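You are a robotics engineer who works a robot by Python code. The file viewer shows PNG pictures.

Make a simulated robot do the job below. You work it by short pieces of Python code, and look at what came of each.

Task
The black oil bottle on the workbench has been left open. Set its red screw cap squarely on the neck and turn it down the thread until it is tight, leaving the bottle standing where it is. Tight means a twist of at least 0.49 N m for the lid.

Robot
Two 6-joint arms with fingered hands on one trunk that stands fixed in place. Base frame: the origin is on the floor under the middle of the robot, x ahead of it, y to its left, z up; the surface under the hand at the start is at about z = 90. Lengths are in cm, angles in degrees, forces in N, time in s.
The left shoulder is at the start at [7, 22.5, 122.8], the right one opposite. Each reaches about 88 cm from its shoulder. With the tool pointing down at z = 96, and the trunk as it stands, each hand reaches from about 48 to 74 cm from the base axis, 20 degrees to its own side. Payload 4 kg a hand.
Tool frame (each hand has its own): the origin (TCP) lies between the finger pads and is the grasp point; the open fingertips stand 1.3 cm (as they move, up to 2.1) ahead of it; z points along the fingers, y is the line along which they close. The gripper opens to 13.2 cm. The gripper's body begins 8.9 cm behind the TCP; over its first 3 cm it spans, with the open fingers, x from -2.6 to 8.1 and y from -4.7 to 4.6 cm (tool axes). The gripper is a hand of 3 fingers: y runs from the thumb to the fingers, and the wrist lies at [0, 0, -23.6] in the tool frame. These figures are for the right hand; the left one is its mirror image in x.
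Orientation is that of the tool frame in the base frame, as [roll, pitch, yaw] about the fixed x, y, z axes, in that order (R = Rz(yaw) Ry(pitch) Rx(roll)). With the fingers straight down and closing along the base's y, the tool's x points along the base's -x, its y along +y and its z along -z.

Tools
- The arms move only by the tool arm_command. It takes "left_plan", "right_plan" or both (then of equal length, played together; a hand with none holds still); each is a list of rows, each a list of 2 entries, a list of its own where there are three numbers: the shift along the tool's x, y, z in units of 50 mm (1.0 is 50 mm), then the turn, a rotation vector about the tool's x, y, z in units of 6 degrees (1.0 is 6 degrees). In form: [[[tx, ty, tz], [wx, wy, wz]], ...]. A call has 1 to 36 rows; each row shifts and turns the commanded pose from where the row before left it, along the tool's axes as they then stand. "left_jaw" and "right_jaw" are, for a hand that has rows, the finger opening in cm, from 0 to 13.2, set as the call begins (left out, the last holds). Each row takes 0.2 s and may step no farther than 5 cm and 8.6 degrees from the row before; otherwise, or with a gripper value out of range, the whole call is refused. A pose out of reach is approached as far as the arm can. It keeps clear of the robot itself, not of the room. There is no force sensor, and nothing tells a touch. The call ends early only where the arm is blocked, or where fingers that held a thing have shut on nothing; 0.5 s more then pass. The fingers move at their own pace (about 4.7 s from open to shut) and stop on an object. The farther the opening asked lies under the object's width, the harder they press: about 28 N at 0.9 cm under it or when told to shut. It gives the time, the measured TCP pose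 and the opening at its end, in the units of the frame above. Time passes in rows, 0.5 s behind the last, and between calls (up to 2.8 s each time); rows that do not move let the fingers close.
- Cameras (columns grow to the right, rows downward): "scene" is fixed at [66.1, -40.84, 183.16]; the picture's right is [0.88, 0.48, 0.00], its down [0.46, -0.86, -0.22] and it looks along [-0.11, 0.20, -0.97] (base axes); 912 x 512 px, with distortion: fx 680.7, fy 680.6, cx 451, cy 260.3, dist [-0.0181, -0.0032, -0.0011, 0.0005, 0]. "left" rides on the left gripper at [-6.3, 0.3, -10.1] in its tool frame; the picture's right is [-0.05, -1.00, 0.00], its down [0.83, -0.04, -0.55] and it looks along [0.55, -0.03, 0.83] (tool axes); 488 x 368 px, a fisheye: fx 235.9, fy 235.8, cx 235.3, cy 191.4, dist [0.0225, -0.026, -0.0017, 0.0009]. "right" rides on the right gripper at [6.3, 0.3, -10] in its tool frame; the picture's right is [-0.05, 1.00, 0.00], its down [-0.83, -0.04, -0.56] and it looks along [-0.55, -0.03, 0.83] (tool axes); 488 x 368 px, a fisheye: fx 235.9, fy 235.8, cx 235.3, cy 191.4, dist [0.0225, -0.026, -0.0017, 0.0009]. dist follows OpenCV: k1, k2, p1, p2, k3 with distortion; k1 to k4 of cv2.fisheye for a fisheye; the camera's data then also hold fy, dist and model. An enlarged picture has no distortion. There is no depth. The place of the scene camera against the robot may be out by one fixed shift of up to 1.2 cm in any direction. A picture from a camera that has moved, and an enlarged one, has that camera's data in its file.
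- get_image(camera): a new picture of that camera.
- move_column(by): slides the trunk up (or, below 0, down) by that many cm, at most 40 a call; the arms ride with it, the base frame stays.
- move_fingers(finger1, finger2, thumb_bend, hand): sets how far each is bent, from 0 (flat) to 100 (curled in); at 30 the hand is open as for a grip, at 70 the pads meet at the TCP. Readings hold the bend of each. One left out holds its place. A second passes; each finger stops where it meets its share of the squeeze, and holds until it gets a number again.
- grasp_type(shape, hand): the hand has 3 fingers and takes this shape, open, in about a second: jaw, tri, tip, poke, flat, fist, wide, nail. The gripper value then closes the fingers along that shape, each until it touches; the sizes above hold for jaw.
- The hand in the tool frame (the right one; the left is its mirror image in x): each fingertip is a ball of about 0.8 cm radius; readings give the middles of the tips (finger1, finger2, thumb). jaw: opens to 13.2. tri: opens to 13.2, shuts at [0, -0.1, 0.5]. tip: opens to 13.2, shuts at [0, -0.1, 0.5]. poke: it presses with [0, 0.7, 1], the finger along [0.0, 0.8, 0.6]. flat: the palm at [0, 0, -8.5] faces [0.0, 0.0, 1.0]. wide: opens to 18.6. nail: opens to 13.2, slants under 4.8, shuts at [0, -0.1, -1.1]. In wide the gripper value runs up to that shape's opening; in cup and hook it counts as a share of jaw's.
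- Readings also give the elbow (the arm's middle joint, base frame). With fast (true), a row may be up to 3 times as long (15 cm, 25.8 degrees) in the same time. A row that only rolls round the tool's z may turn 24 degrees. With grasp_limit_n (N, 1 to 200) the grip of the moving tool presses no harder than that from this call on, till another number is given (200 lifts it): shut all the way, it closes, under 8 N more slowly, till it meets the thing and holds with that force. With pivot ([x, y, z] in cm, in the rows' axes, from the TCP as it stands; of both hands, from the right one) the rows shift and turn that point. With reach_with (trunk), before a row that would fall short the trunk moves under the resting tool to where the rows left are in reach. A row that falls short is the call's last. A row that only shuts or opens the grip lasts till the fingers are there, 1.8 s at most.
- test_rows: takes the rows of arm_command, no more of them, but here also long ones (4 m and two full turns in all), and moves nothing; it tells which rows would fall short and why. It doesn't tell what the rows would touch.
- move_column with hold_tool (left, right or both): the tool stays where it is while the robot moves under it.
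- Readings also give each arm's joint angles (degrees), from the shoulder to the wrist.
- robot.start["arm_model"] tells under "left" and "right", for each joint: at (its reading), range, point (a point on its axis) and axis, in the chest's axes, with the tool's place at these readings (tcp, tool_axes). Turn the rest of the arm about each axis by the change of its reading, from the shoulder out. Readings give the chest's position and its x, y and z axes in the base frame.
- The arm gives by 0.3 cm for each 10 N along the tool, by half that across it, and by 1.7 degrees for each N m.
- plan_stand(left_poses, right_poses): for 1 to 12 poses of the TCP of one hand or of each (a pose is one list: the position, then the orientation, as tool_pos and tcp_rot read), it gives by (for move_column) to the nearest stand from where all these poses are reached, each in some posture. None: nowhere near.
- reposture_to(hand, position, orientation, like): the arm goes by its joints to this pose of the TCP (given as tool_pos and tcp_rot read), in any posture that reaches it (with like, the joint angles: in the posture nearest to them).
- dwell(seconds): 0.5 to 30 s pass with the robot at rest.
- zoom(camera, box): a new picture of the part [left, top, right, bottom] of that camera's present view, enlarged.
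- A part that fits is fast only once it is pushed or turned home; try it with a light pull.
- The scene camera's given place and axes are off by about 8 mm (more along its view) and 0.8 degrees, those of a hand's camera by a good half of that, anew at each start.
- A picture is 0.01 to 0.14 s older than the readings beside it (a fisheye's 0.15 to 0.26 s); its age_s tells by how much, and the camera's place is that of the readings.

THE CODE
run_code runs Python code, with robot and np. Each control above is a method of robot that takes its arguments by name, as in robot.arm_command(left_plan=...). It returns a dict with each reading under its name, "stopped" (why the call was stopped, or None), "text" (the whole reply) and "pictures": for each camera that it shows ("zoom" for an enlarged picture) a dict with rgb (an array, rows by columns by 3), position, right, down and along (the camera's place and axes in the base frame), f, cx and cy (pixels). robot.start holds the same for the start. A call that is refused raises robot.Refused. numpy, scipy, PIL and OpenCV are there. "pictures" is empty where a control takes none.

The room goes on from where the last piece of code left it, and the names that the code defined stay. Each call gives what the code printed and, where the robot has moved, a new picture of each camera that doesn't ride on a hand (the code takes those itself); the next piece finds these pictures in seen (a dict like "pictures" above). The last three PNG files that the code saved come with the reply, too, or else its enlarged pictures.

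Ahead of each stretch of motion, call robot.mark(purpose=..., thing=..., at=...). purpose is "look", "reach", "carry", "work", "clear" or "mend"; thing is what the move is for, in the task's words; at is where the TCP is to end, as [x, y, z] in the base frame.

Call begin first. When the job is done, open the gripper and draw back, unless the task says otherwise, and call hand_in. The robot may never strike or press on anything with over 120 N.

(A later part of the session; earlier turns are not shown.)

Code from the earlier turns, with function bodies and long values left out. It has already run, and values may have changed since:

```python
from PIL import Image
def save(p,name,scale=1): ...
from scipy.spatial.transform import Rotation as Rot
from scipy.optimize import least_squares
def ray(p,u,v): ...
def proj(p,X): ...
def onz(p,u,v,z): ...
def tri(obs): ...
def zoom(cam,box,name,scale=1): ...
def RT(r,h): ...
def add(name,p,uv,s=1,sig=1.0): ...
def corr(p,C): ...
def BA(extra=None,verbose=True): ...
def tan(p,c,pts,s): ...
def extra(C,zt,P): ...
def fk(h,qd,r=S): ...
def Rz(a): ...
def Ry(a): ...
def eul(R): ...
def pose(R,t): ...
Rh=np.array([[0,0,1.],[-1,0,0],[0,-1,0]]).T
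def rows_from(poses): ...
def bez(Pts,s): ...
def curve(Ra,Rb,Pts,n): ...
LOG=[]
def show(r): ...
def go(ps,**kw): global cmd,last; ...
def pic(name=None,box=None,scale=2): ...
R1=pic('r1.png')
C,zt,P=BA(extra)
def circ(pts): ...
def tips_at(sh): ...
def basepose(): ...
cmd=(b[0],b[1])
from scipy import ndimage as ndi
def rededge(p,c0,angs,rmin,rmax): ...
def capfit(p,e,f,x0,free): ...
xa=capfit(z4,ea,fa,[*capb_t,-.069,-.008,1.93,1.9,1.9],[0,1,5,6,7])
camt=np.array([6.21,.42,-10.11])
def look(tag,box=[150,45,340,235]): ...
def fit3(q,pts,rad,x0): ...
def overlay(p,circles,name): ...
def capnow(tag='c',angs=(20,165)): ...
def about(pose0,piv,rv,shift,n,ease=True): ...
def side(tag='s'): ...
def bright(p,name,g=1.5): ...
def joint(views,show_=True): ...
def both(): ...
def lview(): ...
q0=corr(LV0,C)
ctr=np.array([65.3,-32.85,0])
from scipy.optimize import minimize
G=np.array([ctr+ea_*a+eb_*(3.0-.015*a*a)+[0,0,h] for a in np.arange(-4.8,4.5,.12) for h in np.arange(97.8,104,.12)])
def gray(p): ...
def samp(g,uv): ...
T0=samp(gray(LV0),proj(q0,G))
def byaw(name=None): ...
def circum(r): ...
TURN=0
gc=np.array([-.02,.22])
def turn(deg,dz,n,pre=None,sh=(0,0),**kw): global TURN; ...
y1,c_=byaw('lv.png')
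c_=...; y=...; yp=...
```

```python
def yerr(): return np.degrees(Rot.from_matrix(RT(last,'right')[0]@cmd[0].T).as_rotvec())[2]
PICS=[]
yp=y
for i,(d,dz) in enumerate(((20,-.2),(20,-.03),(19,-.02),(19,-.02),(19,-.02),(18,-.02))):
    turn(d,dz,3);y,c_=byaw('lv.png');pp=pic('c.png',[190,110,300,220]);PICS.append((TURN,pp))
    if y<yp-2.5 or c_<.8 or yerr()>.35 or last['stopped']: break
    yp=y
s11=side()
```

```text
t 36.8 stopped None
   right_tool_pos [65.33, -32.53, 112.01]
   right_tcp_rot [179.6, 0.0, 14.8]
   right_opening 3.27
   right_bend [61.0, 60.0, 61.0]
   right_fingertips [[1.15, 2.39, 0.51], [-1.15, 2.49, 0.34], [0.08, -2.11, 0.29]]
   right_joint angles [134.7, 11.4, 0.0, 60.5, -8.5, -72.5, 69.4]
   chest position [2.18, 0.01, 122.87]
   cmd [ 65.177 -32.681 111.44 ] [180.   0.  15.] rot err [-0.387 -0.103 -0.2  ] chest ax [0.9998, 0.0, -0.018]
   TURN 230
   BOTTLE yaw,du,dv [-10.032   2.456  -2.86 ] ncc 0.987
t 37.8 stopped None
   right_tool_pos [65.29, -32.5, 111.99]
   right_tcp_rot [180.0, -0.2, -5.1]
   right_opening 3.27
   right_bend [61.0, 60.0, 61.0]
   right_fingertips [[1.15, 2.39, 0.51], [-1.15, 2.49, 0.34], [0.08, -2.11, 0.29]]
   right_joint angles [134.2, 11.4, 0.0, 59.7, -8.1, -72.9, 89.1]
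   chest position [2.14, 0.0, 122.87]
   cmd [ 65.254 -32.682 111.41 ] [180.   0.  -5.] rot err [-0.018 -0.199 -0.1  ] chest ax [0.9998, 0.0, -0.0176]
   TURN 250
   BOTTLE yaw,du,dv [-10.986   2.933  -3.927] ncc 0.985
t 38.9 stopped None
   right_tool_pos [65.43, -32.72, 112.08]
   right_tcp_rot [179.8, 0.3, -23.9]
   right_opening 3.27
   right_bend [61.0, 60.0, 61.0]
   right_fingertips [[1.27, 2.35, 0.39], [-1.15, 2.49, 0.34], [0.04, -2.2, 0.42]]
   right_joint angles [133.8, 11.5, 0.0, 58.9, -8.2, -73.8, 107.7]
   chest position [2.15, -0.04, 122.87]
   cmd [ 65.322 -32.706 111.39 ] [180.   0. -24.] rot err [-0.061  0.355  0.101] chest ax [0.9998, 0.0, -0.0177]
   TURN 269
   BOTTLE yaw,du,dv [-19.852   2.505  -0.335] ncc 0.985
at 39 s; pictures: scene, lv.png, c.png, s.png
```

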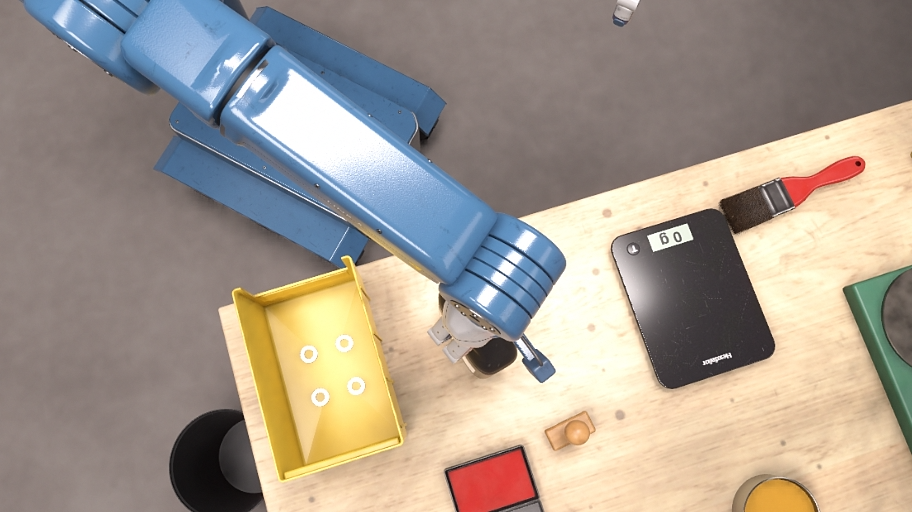

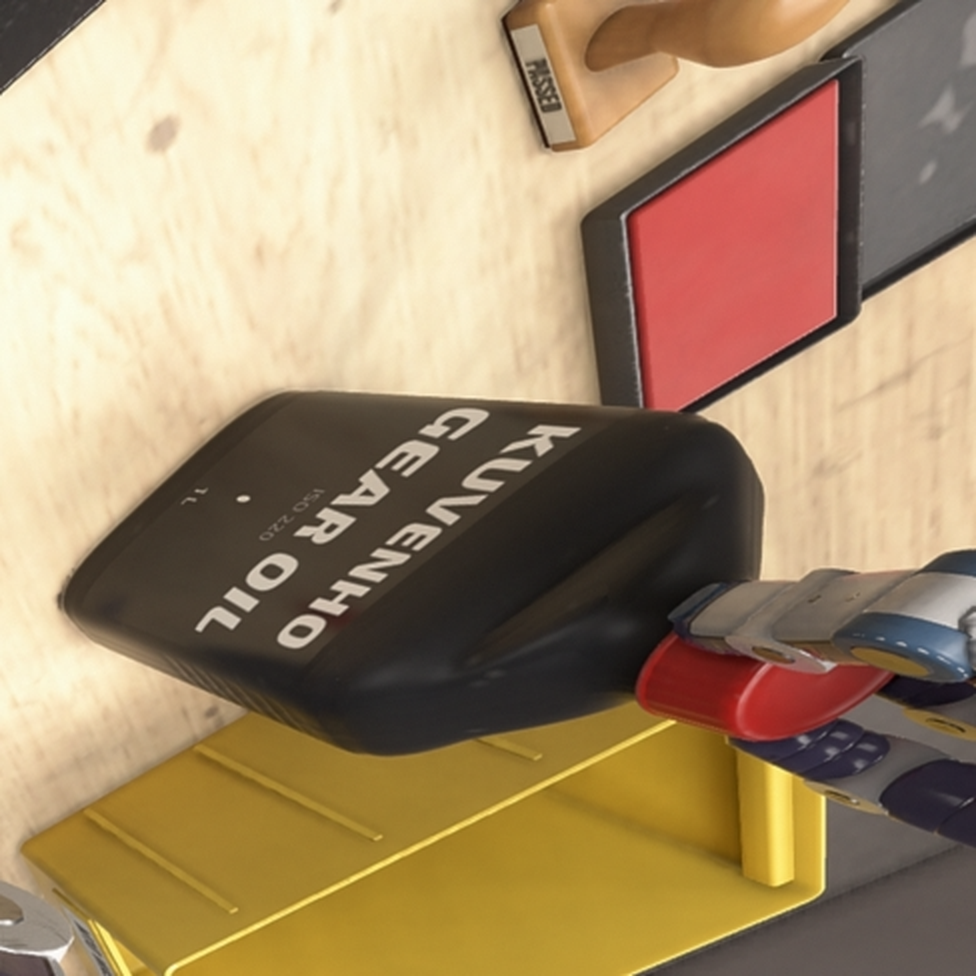

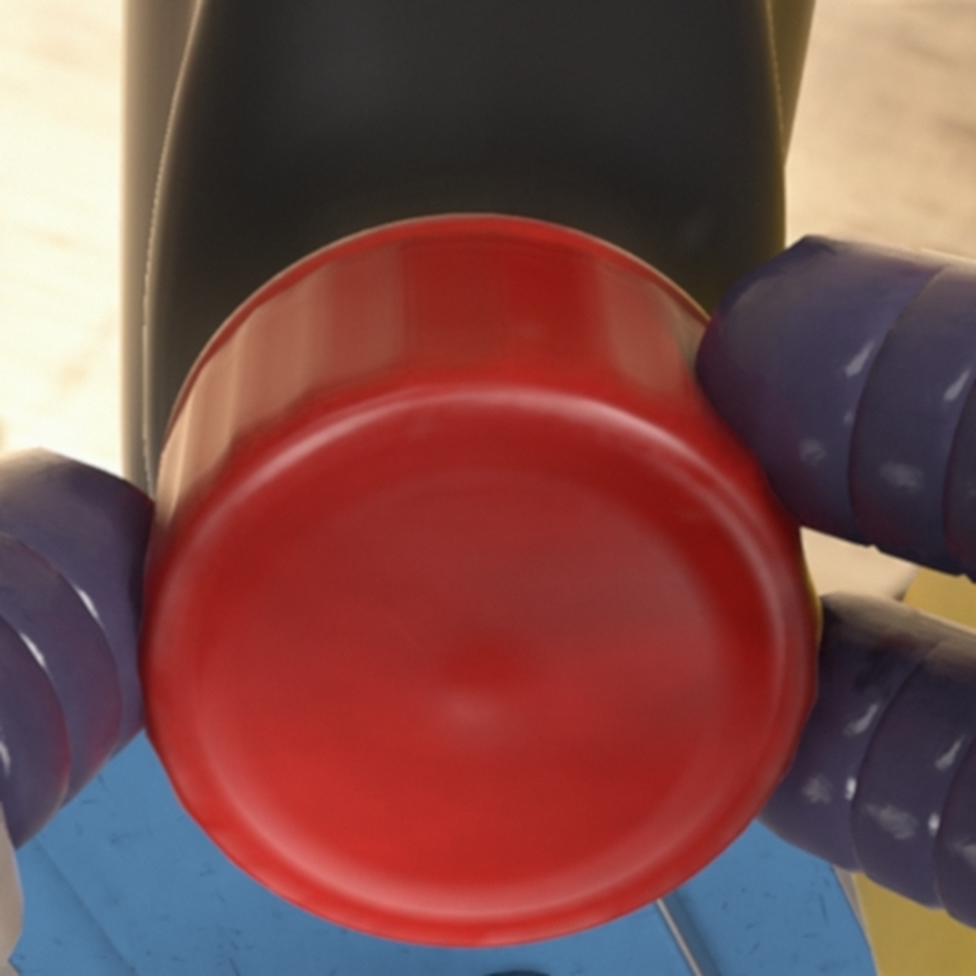

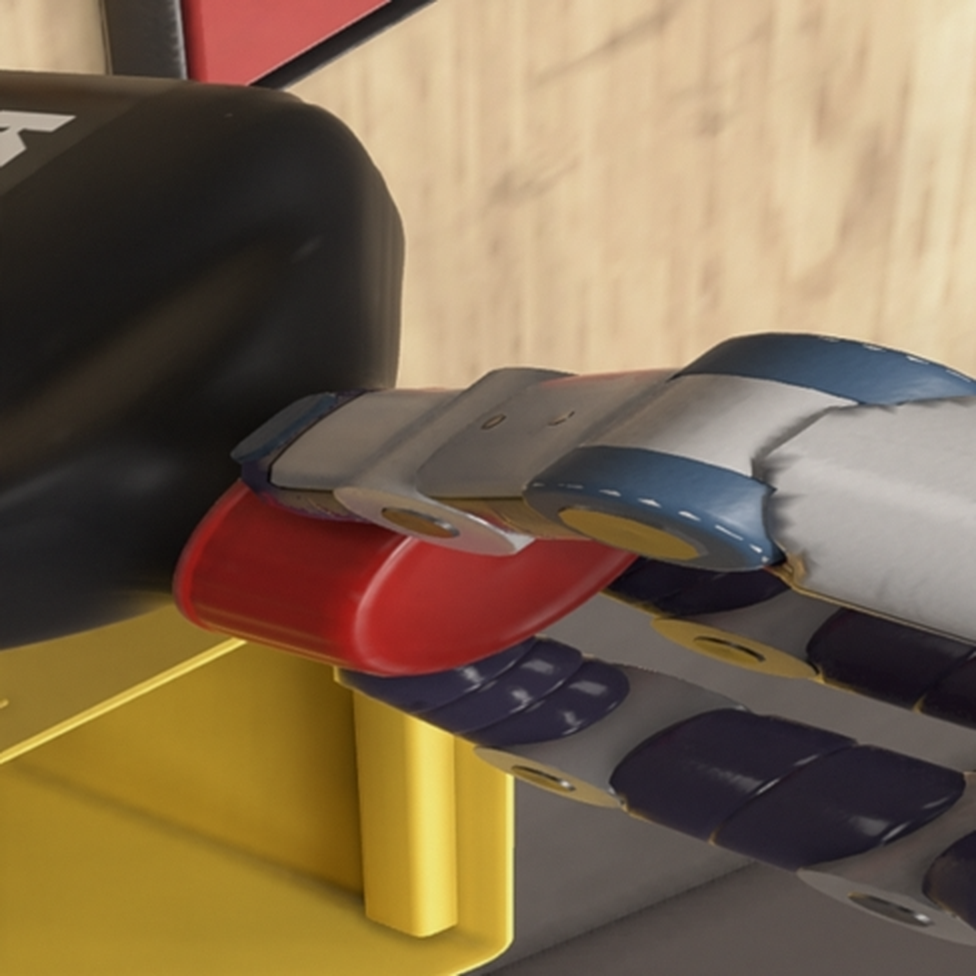

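```python
Image.fromarray(np.hstack([p['rgb'] for t,p in PICS])).save('cmp.png')
for t,p in PICS:
    M=np.array([p['right'],p['down'],p['along']]).T
    M0=R1['Rt'].T@np.array([R1['right'],R1['down'],R1['along']]).T
    print(t,eul(Rot.from_matrix(M@M0.T).as_matrix()),p['age_s'])
Rl2,tl2=RT(last,'left')
for s in (0,180,90,-90):
  for x in (52,58):
    Rw=Rh@Rz(s)
    ps=[(Rl2,tl2),(Rw,np.array([x,-8,106.]))]+[(Rw,np.array([x,y,103.])) for y in (-20,-22,-23,-24,-25,-26,-27)]
    try: print(s,x,robot.test_rows(left_plan=rows_from(ps))['text'][:260])
    except robot.Refused as e: print(s,e)
```

```text
230 [179.607  -0.054  14.834] 0.183
250 [179.831  -0.16   -4.99 ] 0.188
269 [179.795   0.281 -23.694] 0.193
0 52 left hand would fall short: row 2, 3, 4, 5, 6, 7, 8 (row 2: the arm would meet the robot's body; short by 7.1 cm and 0.0 degrees; no clear posture reaches the last pose from here; with reach_with the robot looks for a place from which the rows are in reach)
le
0 58 left hand would fall short: row 1, 2, 3, 4, 5, 6, 7, 8 (row 1: the arm is stretched; short by 22.7 cm and 114.0 degrees; no clear posture reaches the last pose from here; with reach_with the robot looks for a place from which the rows are in reach)
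left finger
180 52 left hand would fall short: row 1, 2, 3, 4, 5, 6, 7, 8 (row 1: the arm would meet the robot's body; short by 26.0 cm and 120.0 degrees; no clear posture reaches the last pose from here; with reach_with the robot looks for a place from which the rows are in rea
180 58 left hand would fall short: row 1, 2, 3, 4, 5, 6, 7, 8 (row 1: the arm would meet the robot's body; short by 23.8 cm and 119.0 degrees; no clear posture reaches the last pose from here; with reach_with the robot looks for a place from which the rows are in rea
90 52 left hand would fall short: row 1, 2, 3, 4, 5, 6, 7, 8 (row 1: the arm would meet the robot's body; short by 25.5 cm and 88.0 degrees; no clear posture reaches the last pose from here; with reach_with the robot looks for a place from which the rows are in reac
90 58 left hand would fall short: row 2, 3, 4, 5, 6, 7, 8 (row 2: the arm would meet the robot's body; short by 1.3 cm and 0.0 degrees; no clear posture reaches the last pose from here; with reach_with the robot looks for a place from which the rows are in reach)
le
-90 52 left hand would fall short: row 1, 2, 3, 4, 5, 6, 7, 8 (row 1: the arm would meet the robot's body; short by 26.0 cm and 180.0 degrees; no clear posture reaches the last pose from here; with reach_with the robot looks for a place from which the rows are in rea
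-90 58 left hand would fall short: row 1, 2, 3, 4, 5, 6, 7, 8 (row 1: the arm would meet the robot's body; short by 23.9 cm and 180.0 degrees; no clear posture reaches the last pose from here; with reach_with the robot looks for a place from which the rows are in rea
at 39 s; pictures: scene, cmp.png
```

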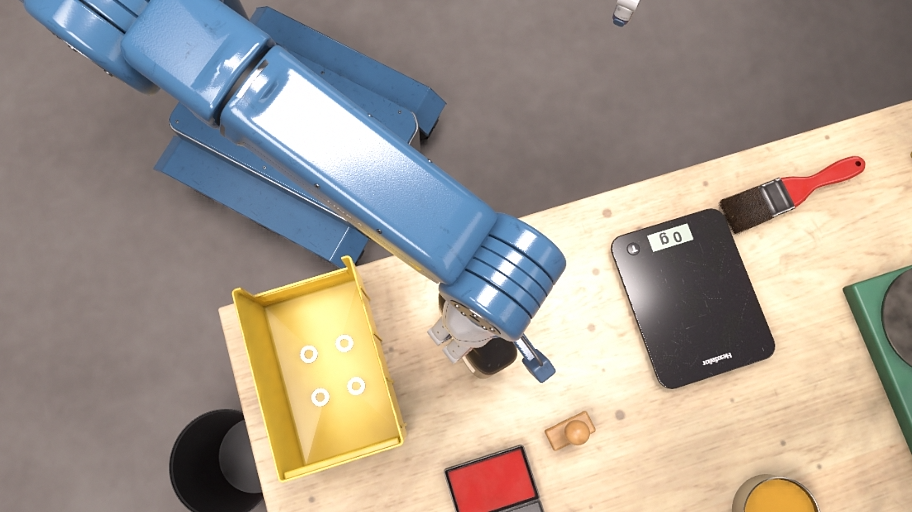

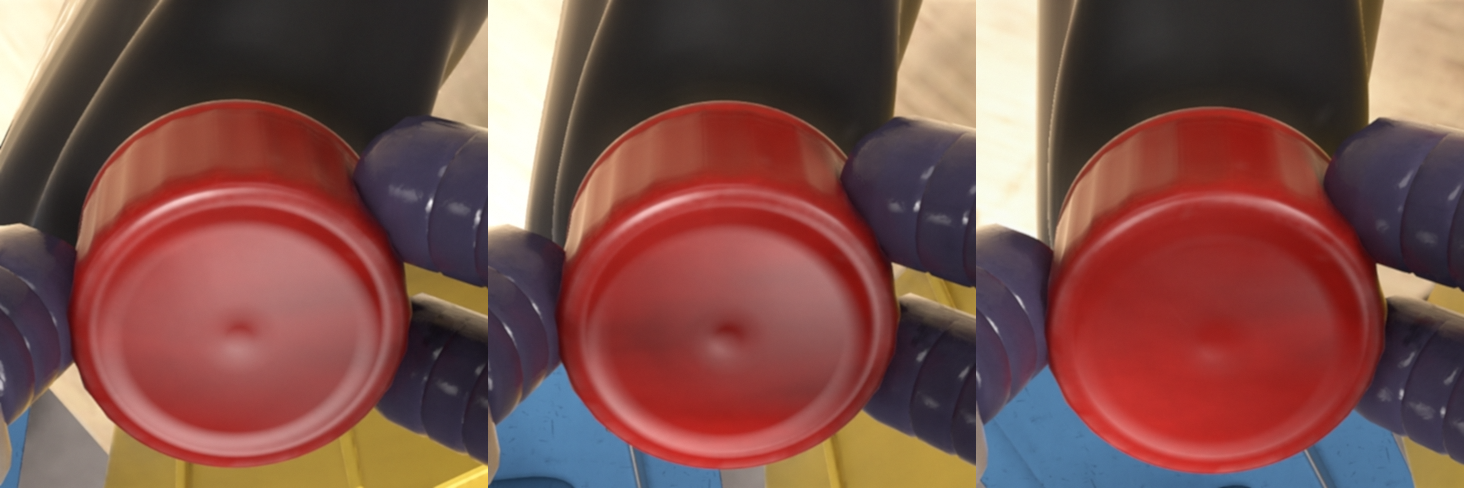

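```python
def byaw(name=None):
    p=lview();g=gray(p);best=(-1,)
    if name: save(p,name,2)
    for y in np.arange(-40,21,2.):
        uv=proj(q0,(G-ctr)@Rz(y).T+ctr)
        for du in range(-12,13,3):
            for dv in range(-12,13,3):
                s=samp(g,uv+[du,dv])@T0
                if s>best[0]: best=(s,y,du,dv)
    x0=np.array(best[1:],float)
    o=minimize(lambda x:-samp(g,proj(q0,(G-ctr)@Rz(x[0]).T+ctr)+x[1:])@T0,x0,method='Nelder-Mead',options=dict(initial_simplex=np.vstack([x0,x0+np.eye(3)])))
    print('   BOTTLE yaw,du,dv',o.x,'ncc',round(-o.fun,3),'hand rel. bottle',round(TURN+o.x[0],1));return o.x[0],-o.fun
def check():
    y,c_=byaw('lv.png');pp=pic('c.png',[190,110,300,220]);PICS.append((TURN,pp))
    M=np.array([pp['right'],pp['down'],pp['along']]).T
    e2=np.degrees(Rot.from_matrix(M@M0.T@cmd[0].T).as_rotvec())
    tc=pp['position']-pp['Rt']@camt
    print('   yaw lag',round(yerr(),2),e2,'pos err',(tc+pp['tt'])/2-cmd[1]);return y
robot.mark(purpose='mend',thing='black oil bottle',at=(cmd[1]+[0,0,.6]).round(1).tolist())
turn(-27,0,5,pre=[-.1,.05,.6]);y=check()
```

```text
t 40.5 stopped None
   right_tool_pos [65.16, -32.57, 112.01]
   right_tcp_rot [179.9, 0.1, 2.8]
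   right_opening 3.2
   right_bend [61.0, 60.0, 61.0]
   right_fingertips [[1.21, 2.39, 0.42], [-1.15, 2.49, 0.34], [-0.02, -2.32, 0.35]]
   right_joint angles [134.6, 11.5, 0.0, 60.2, -8.4, -73.1, 81.3]
   chest position [2.35, -0.0, 122.78]
   cmd [ 65.123 -32.628 111.99 ] [180.   0.   3.] rot err [-0.105  0.095 -0.2  ] chest ax [0.9998, 0.0, -0.0186]
   TURN 242
   BOTTLE yaw,du,dv [-2.261  0.772  0.424] ncc 0.997 hand rel. bottle 239.7
   yaw lag -0.2 [ 0.006  0.202 -0.145] pos err [0.052 0.162 0.04 ]
at 41 s; pictures: scene, lv.png, c.png
```

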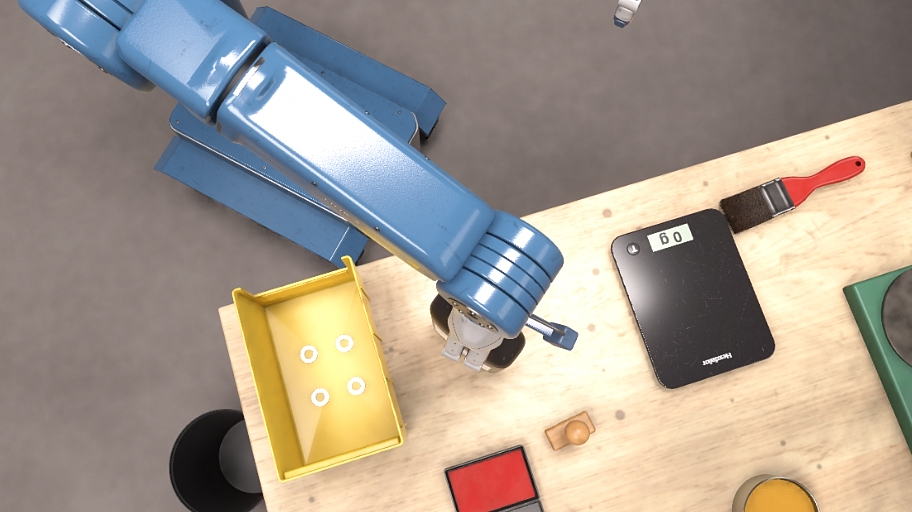

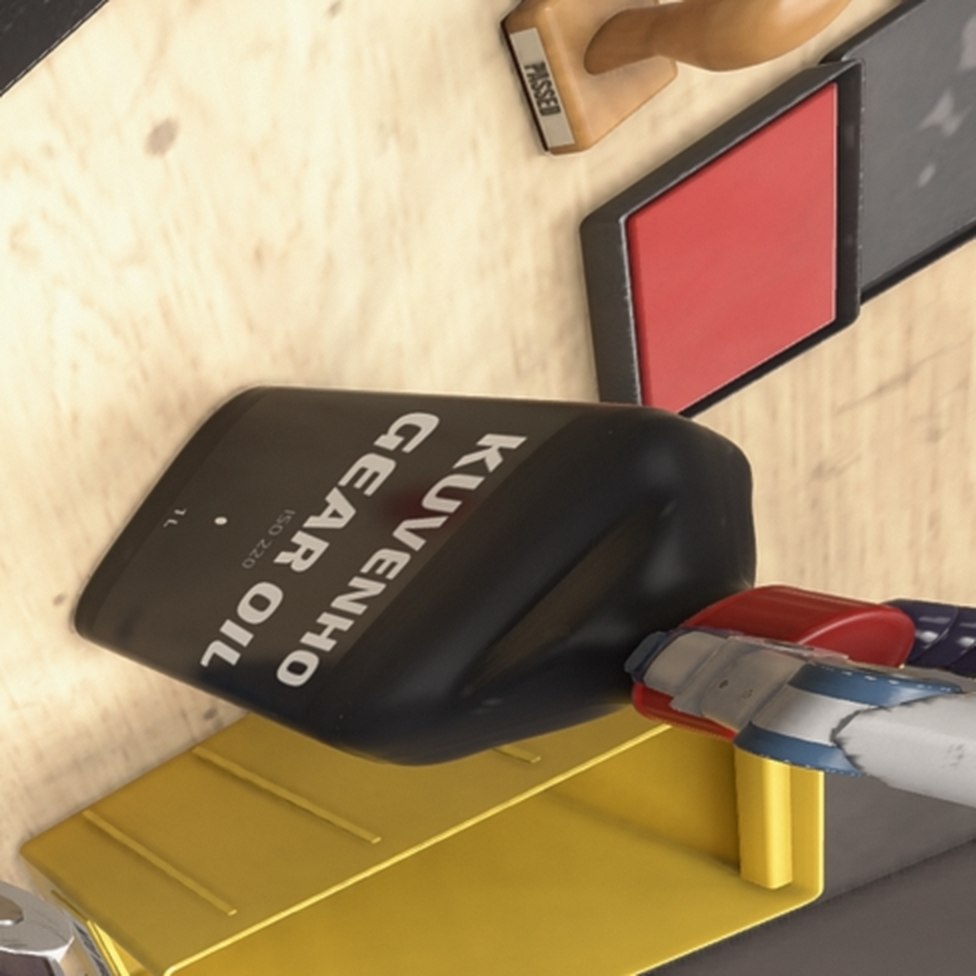

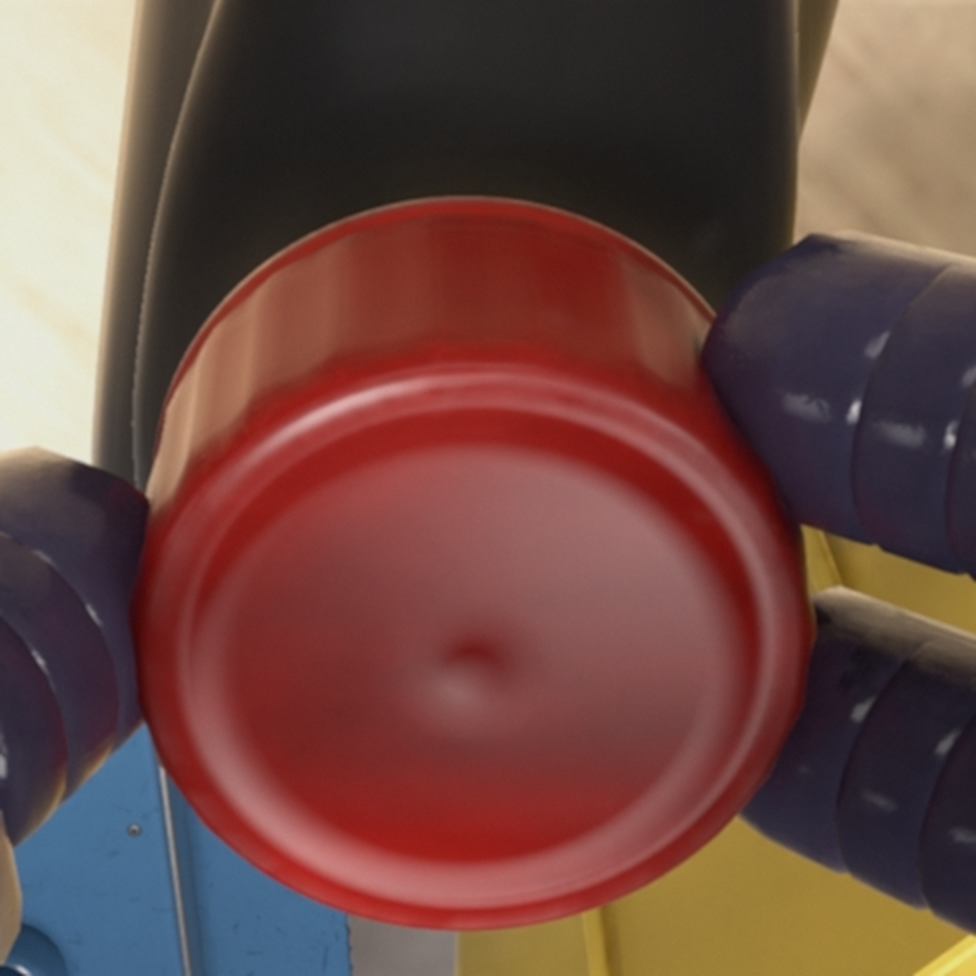

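```python
def capfit2(p):
    a=p['rgb'].astype(float);s=(a[...,0]-a[...,1])/(a[...,0]+a[...,1]+20)
    e=rededge(p,(238,320),np.arange(32,150,4),125,185);f=rededge(p,(238,250),np.arange(-165,-45,4),125,180)
    x=capfit(p,e,f,np.r_[0,.17,1.45,0,0,xa[0][5:]],[0,1,2]);return x
def unwrap(p,c,rs,hs):
    q=corr(p,C);tc=p['position']-p['Rt']@camt;an=np.radians(np.arange(-180,180,.25))
    X=np.array([[c[0]+r*np.cos(an),c[1]+r*np.sin(an),np.full_like(an,c[2]-h)] for r,h in zip(rs,hs)]).transpose(0,2,1)
    uv=proj(q,X.reshape(-1,3)@p['Rt'].T+tc)
    g=p['rgb'].astype(float);g=g[...,1]+g[...,2]
    return ndi.map_coordinates(g,[uv[:,1],uv[:,0]],order=1).reshape(len(rs),-1)
rowsI=[];UW=[]
for t,p in PICS:
    x=capfit2(p);print(t,x[0][:3],x[1])
    U=unwrap(p,x[0][:3],np.r_[np.linspace(.8,1.85,110),np.full(110,1.92)],np.r_[np.full(110,2.08),np.linspace(1.9,0,110)])
    H=ndi.gaussian_filter(U,1.5)-ndi.gaussian_filter(U,(1.5,18));UW.append(H)
    rowsI.append(np.clip(128+H*14,0,255).astype(np.uint8))
Image.fromarray(np.vstack(rowsI)).save('uw.png')
```

```text
230 [0.048 0.177 1.328] 0.006188907060650306
250 [0.026 0.219 1.289] 0.005346588348105721
269 [-0.042  0.217  1.304] 0.04778245317730716
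242 [0.028 0.126 1.344] 0.004600733188775859
at 41 s; pictures: uw.png
```

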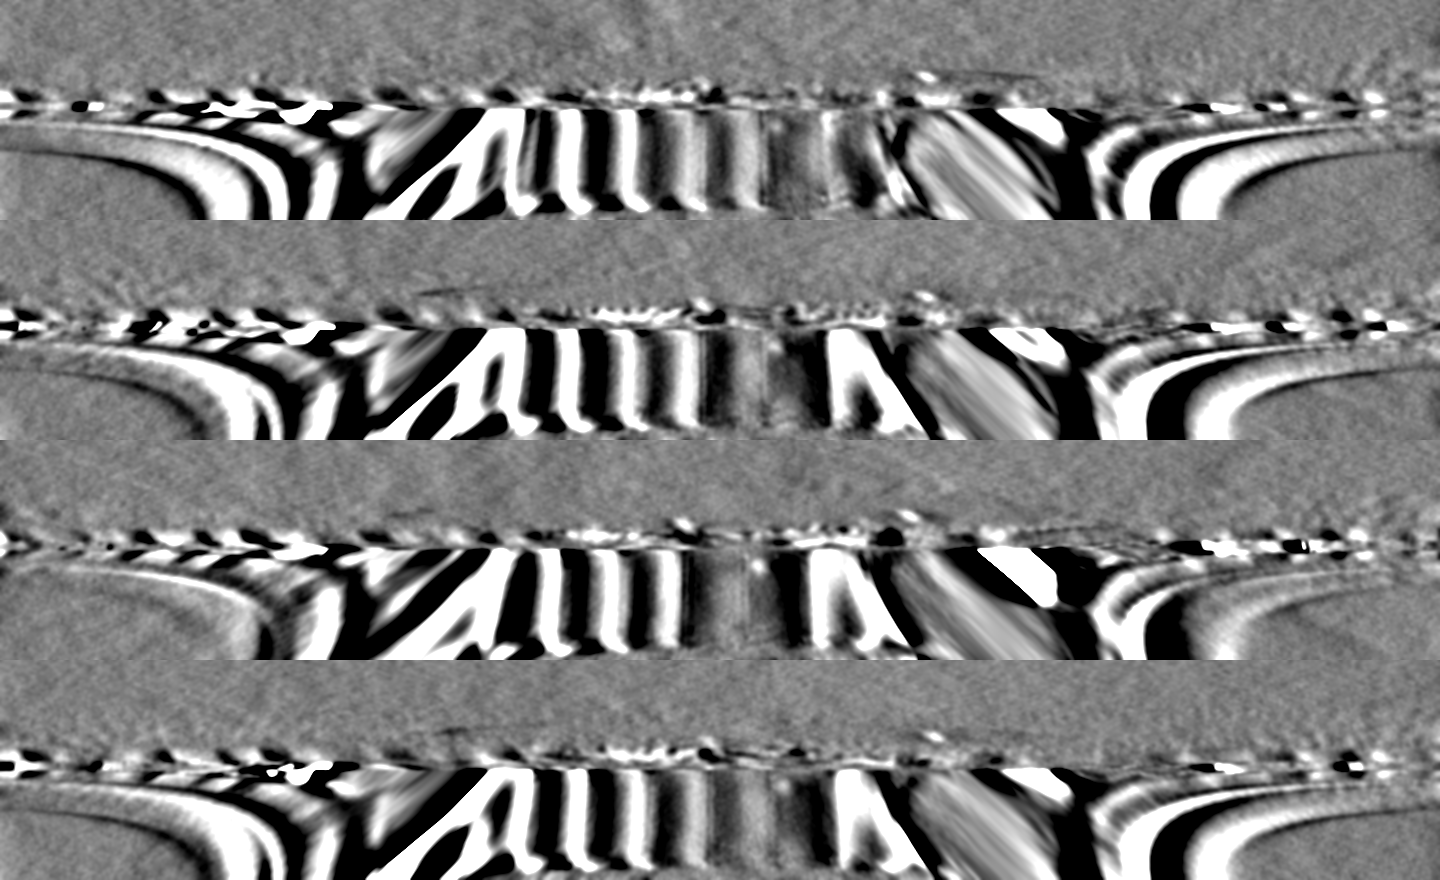

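```python
def capfit2(p):
    e=rededge(p,(238,320),np.arange(32,150,4),125,185);f=rededge(p,(238,250),np.arange(-150,-48,4),120,180)
    return capfit(p,e,f,np.r_[0,.17,1.45,0,0,xa[0][5:]],[0,1,2])
def strips(L):
    rowsI=[]
    for t,p in L:
        x=capfit2(p);print(t,x[0][:3],round(x[1],3))
        U=unwrap(p,x[0][:3],np.r_[np.linspace(1.3,1.85,60),np.full(110,1.92)],np.r_[np.full(60,2.08),np.linspace(1.9,0,110)])
        H=ndi.gaussian_filter(U,1.5)-ndi.gaussian_filter(U,(1.5,18))
        rowsI.append(np.clip(128+H*14,0,255).astype(np.uint8))
    Image.fromarray(np.vstack(rowsI)).save('uw.png')
robot.mark(purpose='work',thing='red screw cap',at=(cmd[1]+[.2,-.15,-.2]).round(1).tolist())
turn(18,-.05,5,pre=[.2,-.17,-1.25]);y=check();strips(PICS[1:])
```

```text
t 42.5 stopped None
   right_tool_pos [65.45, -32.52, 111.99]
   right_tcp_rot [179.7, -0.4, -14.2]
   right_opening 3.36
   right_bend [61.0, 60.0, 61.0]
   right_fingertips [[1.15, 2.22, 0.4], [-1.15, 2.49, 0.34], [-0.02, -2.18, 0.27]]
   right_joint angles [133.7, 11.5, 0.0, 59.3, -8.4, -72.7, 98.3]
   chest position [2.05, 0.21, 122.76]
   cmd [ 65.391 -32.812 110.69 ] [180.   0. -15.] rot err [-0.391 -0.311  0.799] chest ax [0.9999, 0.0, -0.0166]
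   TURN 260
   BOTTLE yaw,du,dv [-7.062  3.883 -4.135] ncc 0.987 hand rel. bottle 252.9
   yaw lag 0.8 [-0.431 -0.335  0.775] pos err [0.128 0.343 1.297]
250 [0.026 0.221 1.29 ] 0.004
269 [-0.032  0.198  1.292] 0.004
242 [0.027 0.128 1.344] 0.004
260 [-0.041  0.161  1.184] 0.005
at 42 s; pictures: scene, lv.png, c.png, uw.png
```

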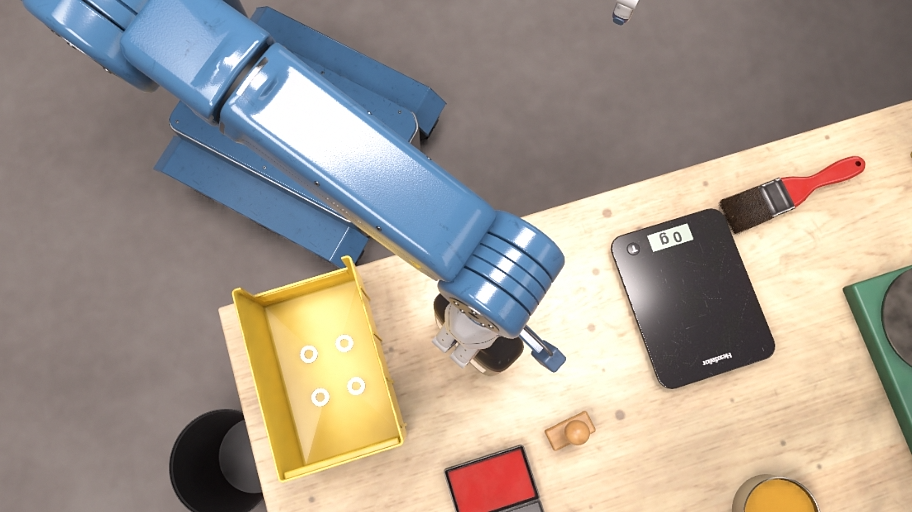

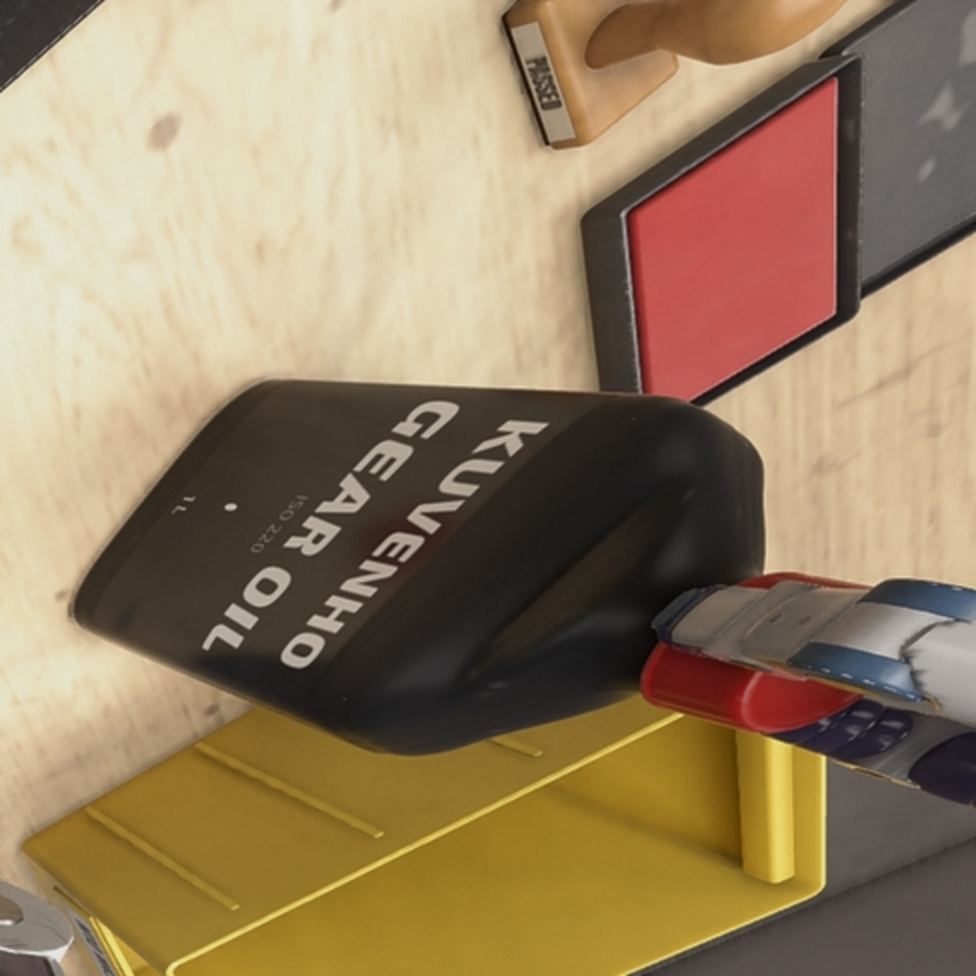

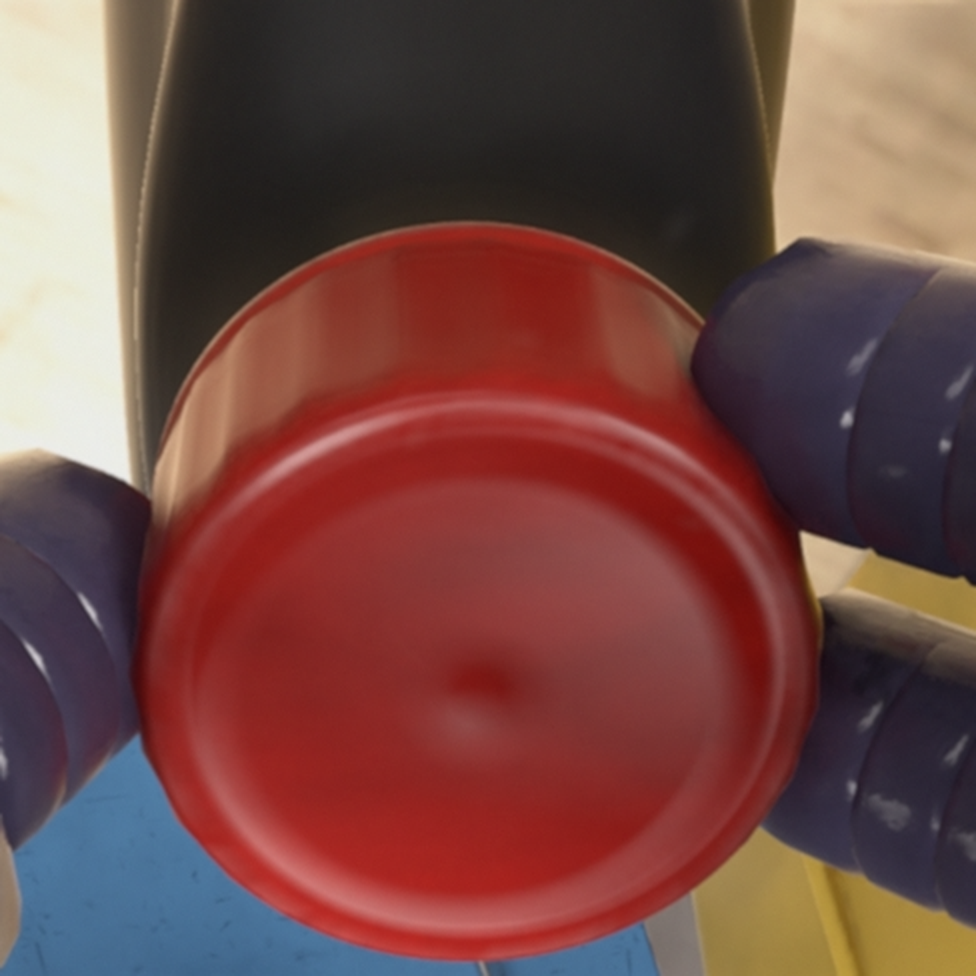

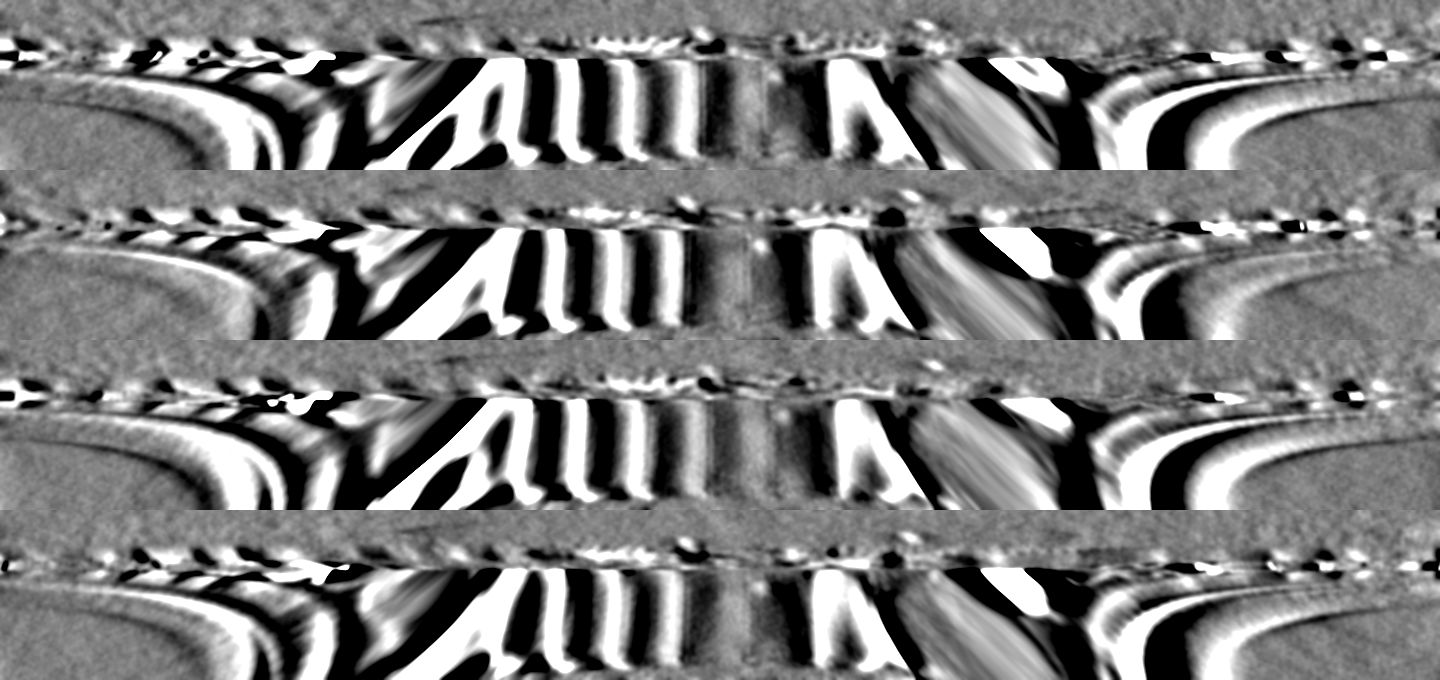

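```python
turn(12,-.05,4,pre=[.03,-.08,-.3]);y=check();strips(PICS[2:])
```

```text
t 44.0 stopped None
   right_tool_pos [65.44, -32.73, 111.91]
   right_tcp_rot [179.5, -0.5, -25.9]
   right_opening 3.38
   right_bend [61.0, 60.0, 61.0]
   right_fingertips [[1.15, 2.22, 0.4], [-1.21, 2.63, 0.34], [-0.02, -2.18, 0.27]]
   right_joint angles [133.4, 11.6, 0.0, 58.9, -8.6, -72.9, 109.9]
   chest position [2.02, 0.16, 122.81]
   cmd [ 65.462 -32.912 110.34 ] [180.   0. -27.] rot err [-0.67  -0.225  1.098] chest ax [0.9999, 0.0, -0.0158]
   TURN 272
   BOTTLE yaw,du,dv [-13.915   4.669  -4.439] ncc 0.984 hand rel. bottle 258.1
   yaw lag 1.1 [-0.708 -0.192  1.122] pos err [0.017 0.288 1.546]
269 [-0.032  0.198  1.292] 0.004
242 [0.027 0.128 1.344] 0.004
260 [-0.041  0.161  1.184] 0.005
272 [-0.057  0.186  1.115] 0.004
at 44 s; pictures: scene, lv.png, c.png, uw.png
```

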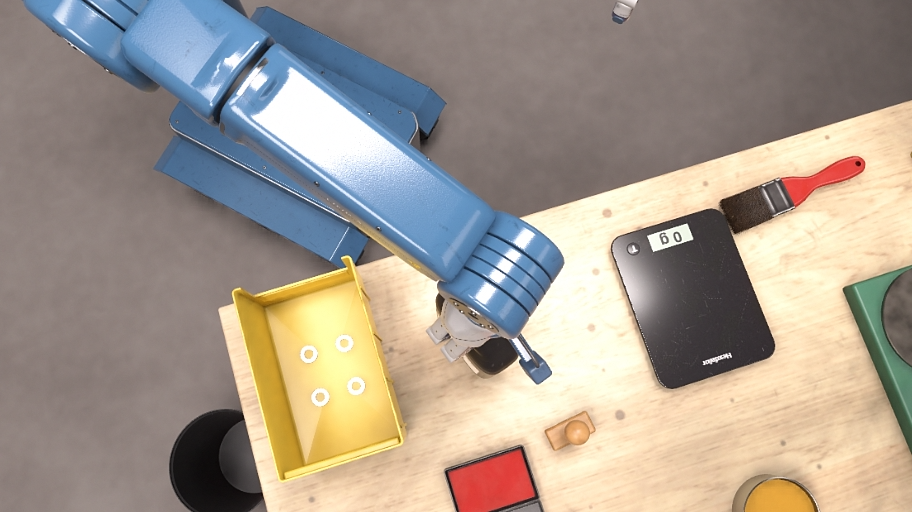

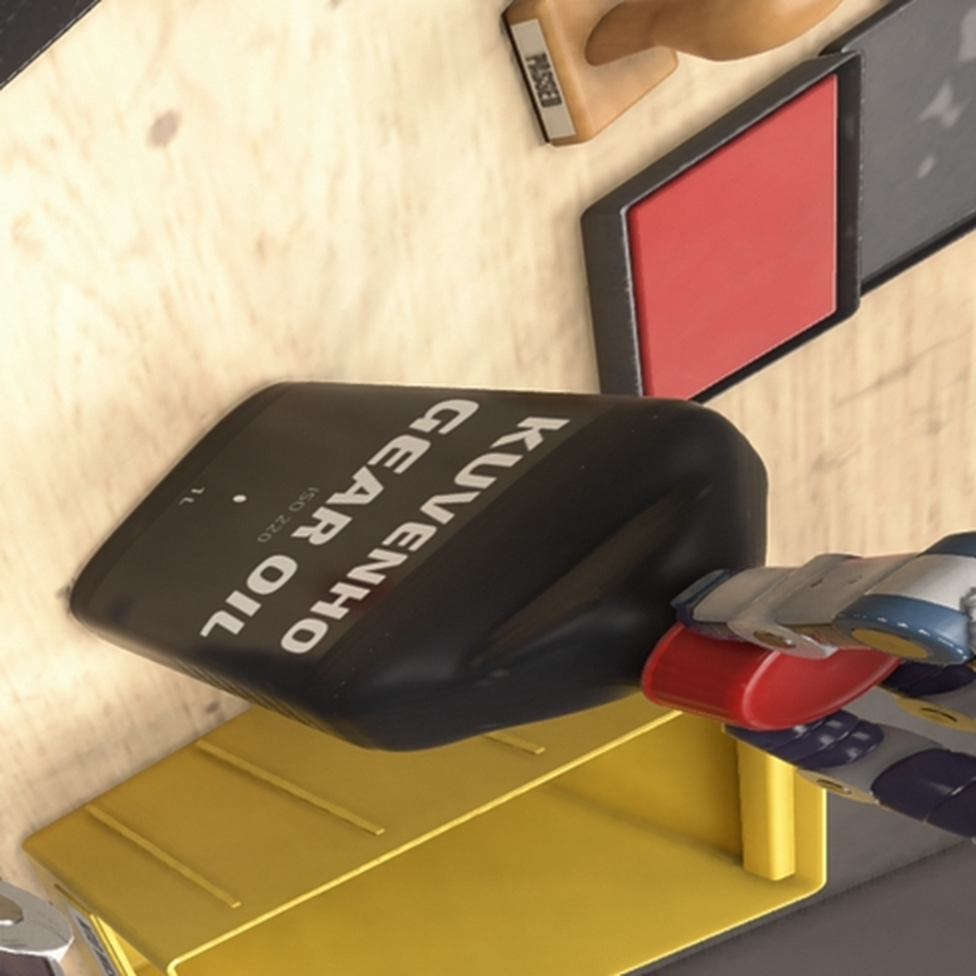

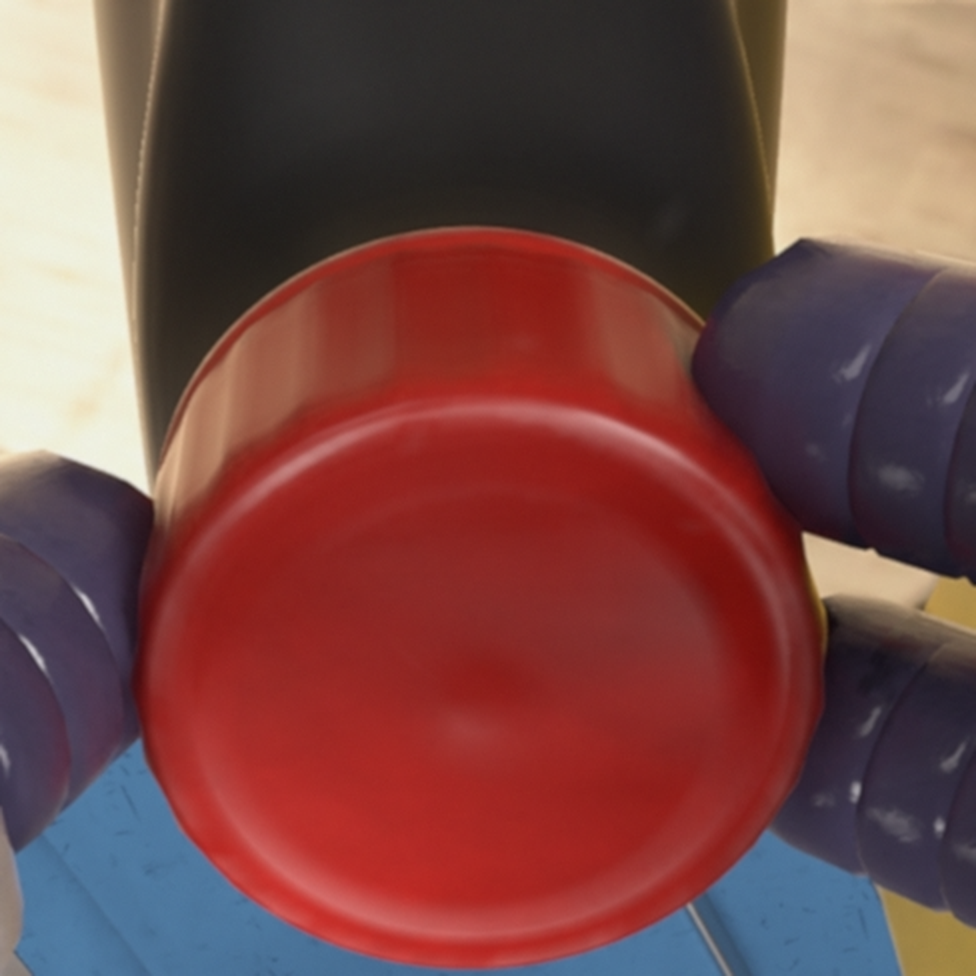

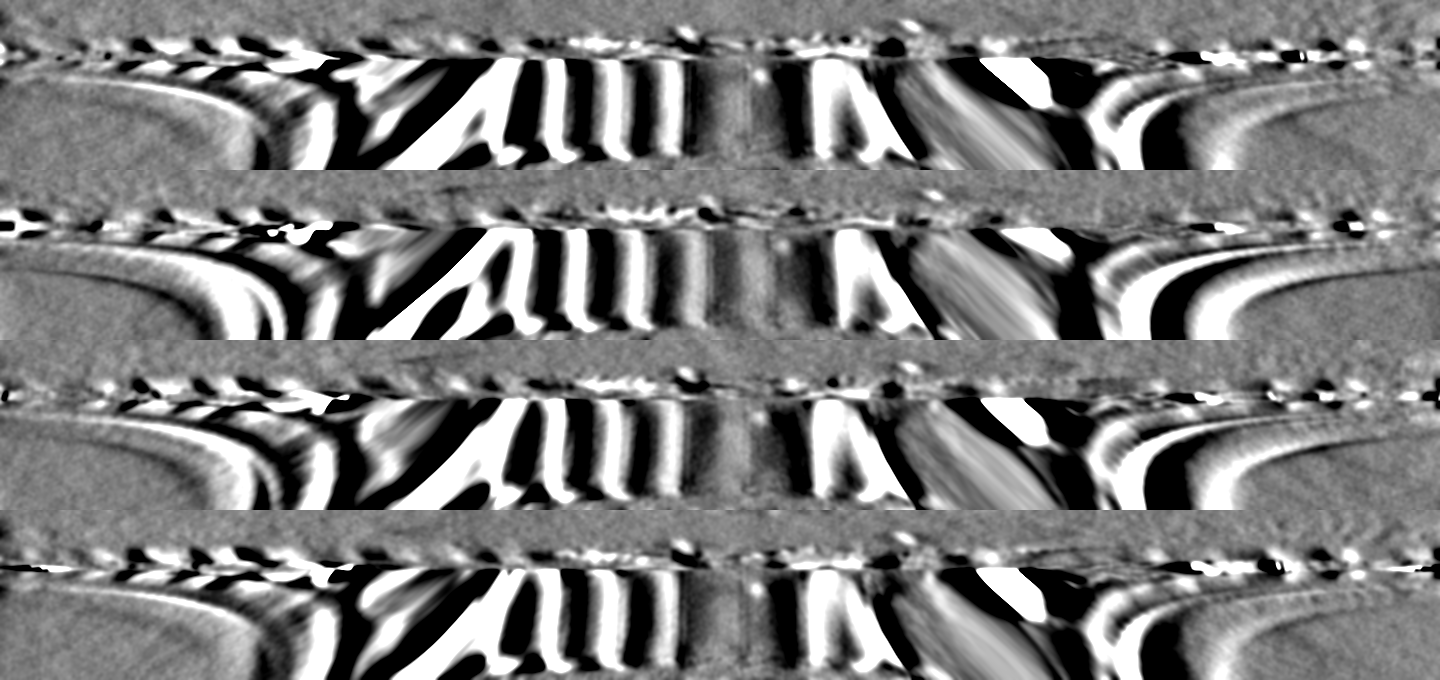

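```python
def fk2(qd):
    R,t,_=fk('right',qd);T=Ry(np.degrees(.0191));return T@R,T@t
def ik(pose_,q0):
    idx=[0,1,3,4,5,6]
    def f(x):
        q=np.array(q0,float);q[idx]=x;R,t=fk2(q);return np.r_[t-pose_[1],np.degrees(Rot.from_matrix(R@pose_[0].T).as_rotvec())]
    q=np.array(q0,float);q[idx]=least_squares(f,q[idx]).x;return q
for c_,r_ in LOG[3:]:
    qm=np.array(r_['right_joint angles']);print(r_['t'],np.round(qm-ik(c_,qm),2),'zerr',round(r_['right_tool_pos'][2]-c_[1][2],2))
ims=[]
for t,p in PICS:
    x=capfit2(p)[0]
    U=unwrap(p,x[:3],np.linspace(2.2,4.6,120),np.linspace(-1.2,-3.2,120))
    H=ndi.gaussian_filter(U,2)-ndi.gaussian_filter(U,14);ims.append(np.clip(128+H*25,0,255).astype(np.uint8)[:,420:1120])
Image.fromarray(np.vstack(ims)).save('uw2.png');print([t for t,p in PICS])
```

```text
12.7 [-0.73 -0.04  0.   -1.39  0.35 -0.88 -0.1 ] zerr 0.14
14.6 [ 0.58 -0.2   0.   -1.34 -0.32 -1.03  0.01] zerr 1.71
15.5 [-0.01 -0.12  0.   -0.81 -0.11 -0.82  0.02] zerr 0.58
17.5 [-0.26 -0.17  0.   -0.95 -0.2  -0.85 -0.12] zerr 0.31
18.7 [-0.24  0.    0.   -0.76 -0.06 -0.72 -0.26] zerr 0.17
19.7 [-0.47 -0.12  0.   -0.94  0.02 -0.67 -0.2 ] zerr 0.03
21.4 [-0.68 -0.17  0.   -1.24  0.22 -1.07  0.14] zerr 0.08
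22.6 [-0.56 -0.08  0.   -1.14  0.15 -1.08  0.13] zerr 0.14
23.5 [-0.75 -0.25  0.   -1.44  0.16 -1.28  0.09] zerr 0.11
26.3 [-0.64  0.01  0.   -1.2   0.29 -0.99 -0.18] zerr 0.0
27.7 [-0.9   0.04  0.   -1.47  0.29 -1.19 -0.32] zerr -0.04
28.7 [-0.69 -0.09  0.   -1.46  0.21 -1.31 -0.33] zerr 0.14
30.3 [-0.64  0.15  0.   -1.82  0.27 -1.72 -0.33] zerr 0.46
32.2 [-0.11  0.13  0.   -0.88  0.28 -0.91 -0.29] zerr 0.62
34.2 [-0.03 -0.16  0.   -0.89  0.06 -0.67  0.14] zerr 0.53
35.8 [-0.41 -0.19  0.   -1.42  0.1  -1.11  0.  ] zerr 0.56
36.8 [-0.05 -0.25  0.   -1.12 -0.06 -0.87  0.21] zerr 0.57
37.8 [-0.36 -0.22  0.   -1.64  0.28 -1.18 -0.06] zerr 0.58
38.9 [-0.59 -0.11  0.   -2.16  0.15 -1.98 -0.41] zerr 0.69
40.5 [-0.57 -0.06  0.   -1.18  0.01 -0.81  0.09] zerr 0.02
42.5 [-0.13 -0.26  0.   -2.02  0.01 -1.7  -0.75] zerr 1.3
44.0 [-0.05 -0.27  0.   -2.35 -0.16 -2.21 -1.07] zerr 1.57
[230, 250, 269, 242, 260, 272]
at 44 s; pictures: uw2.png
```

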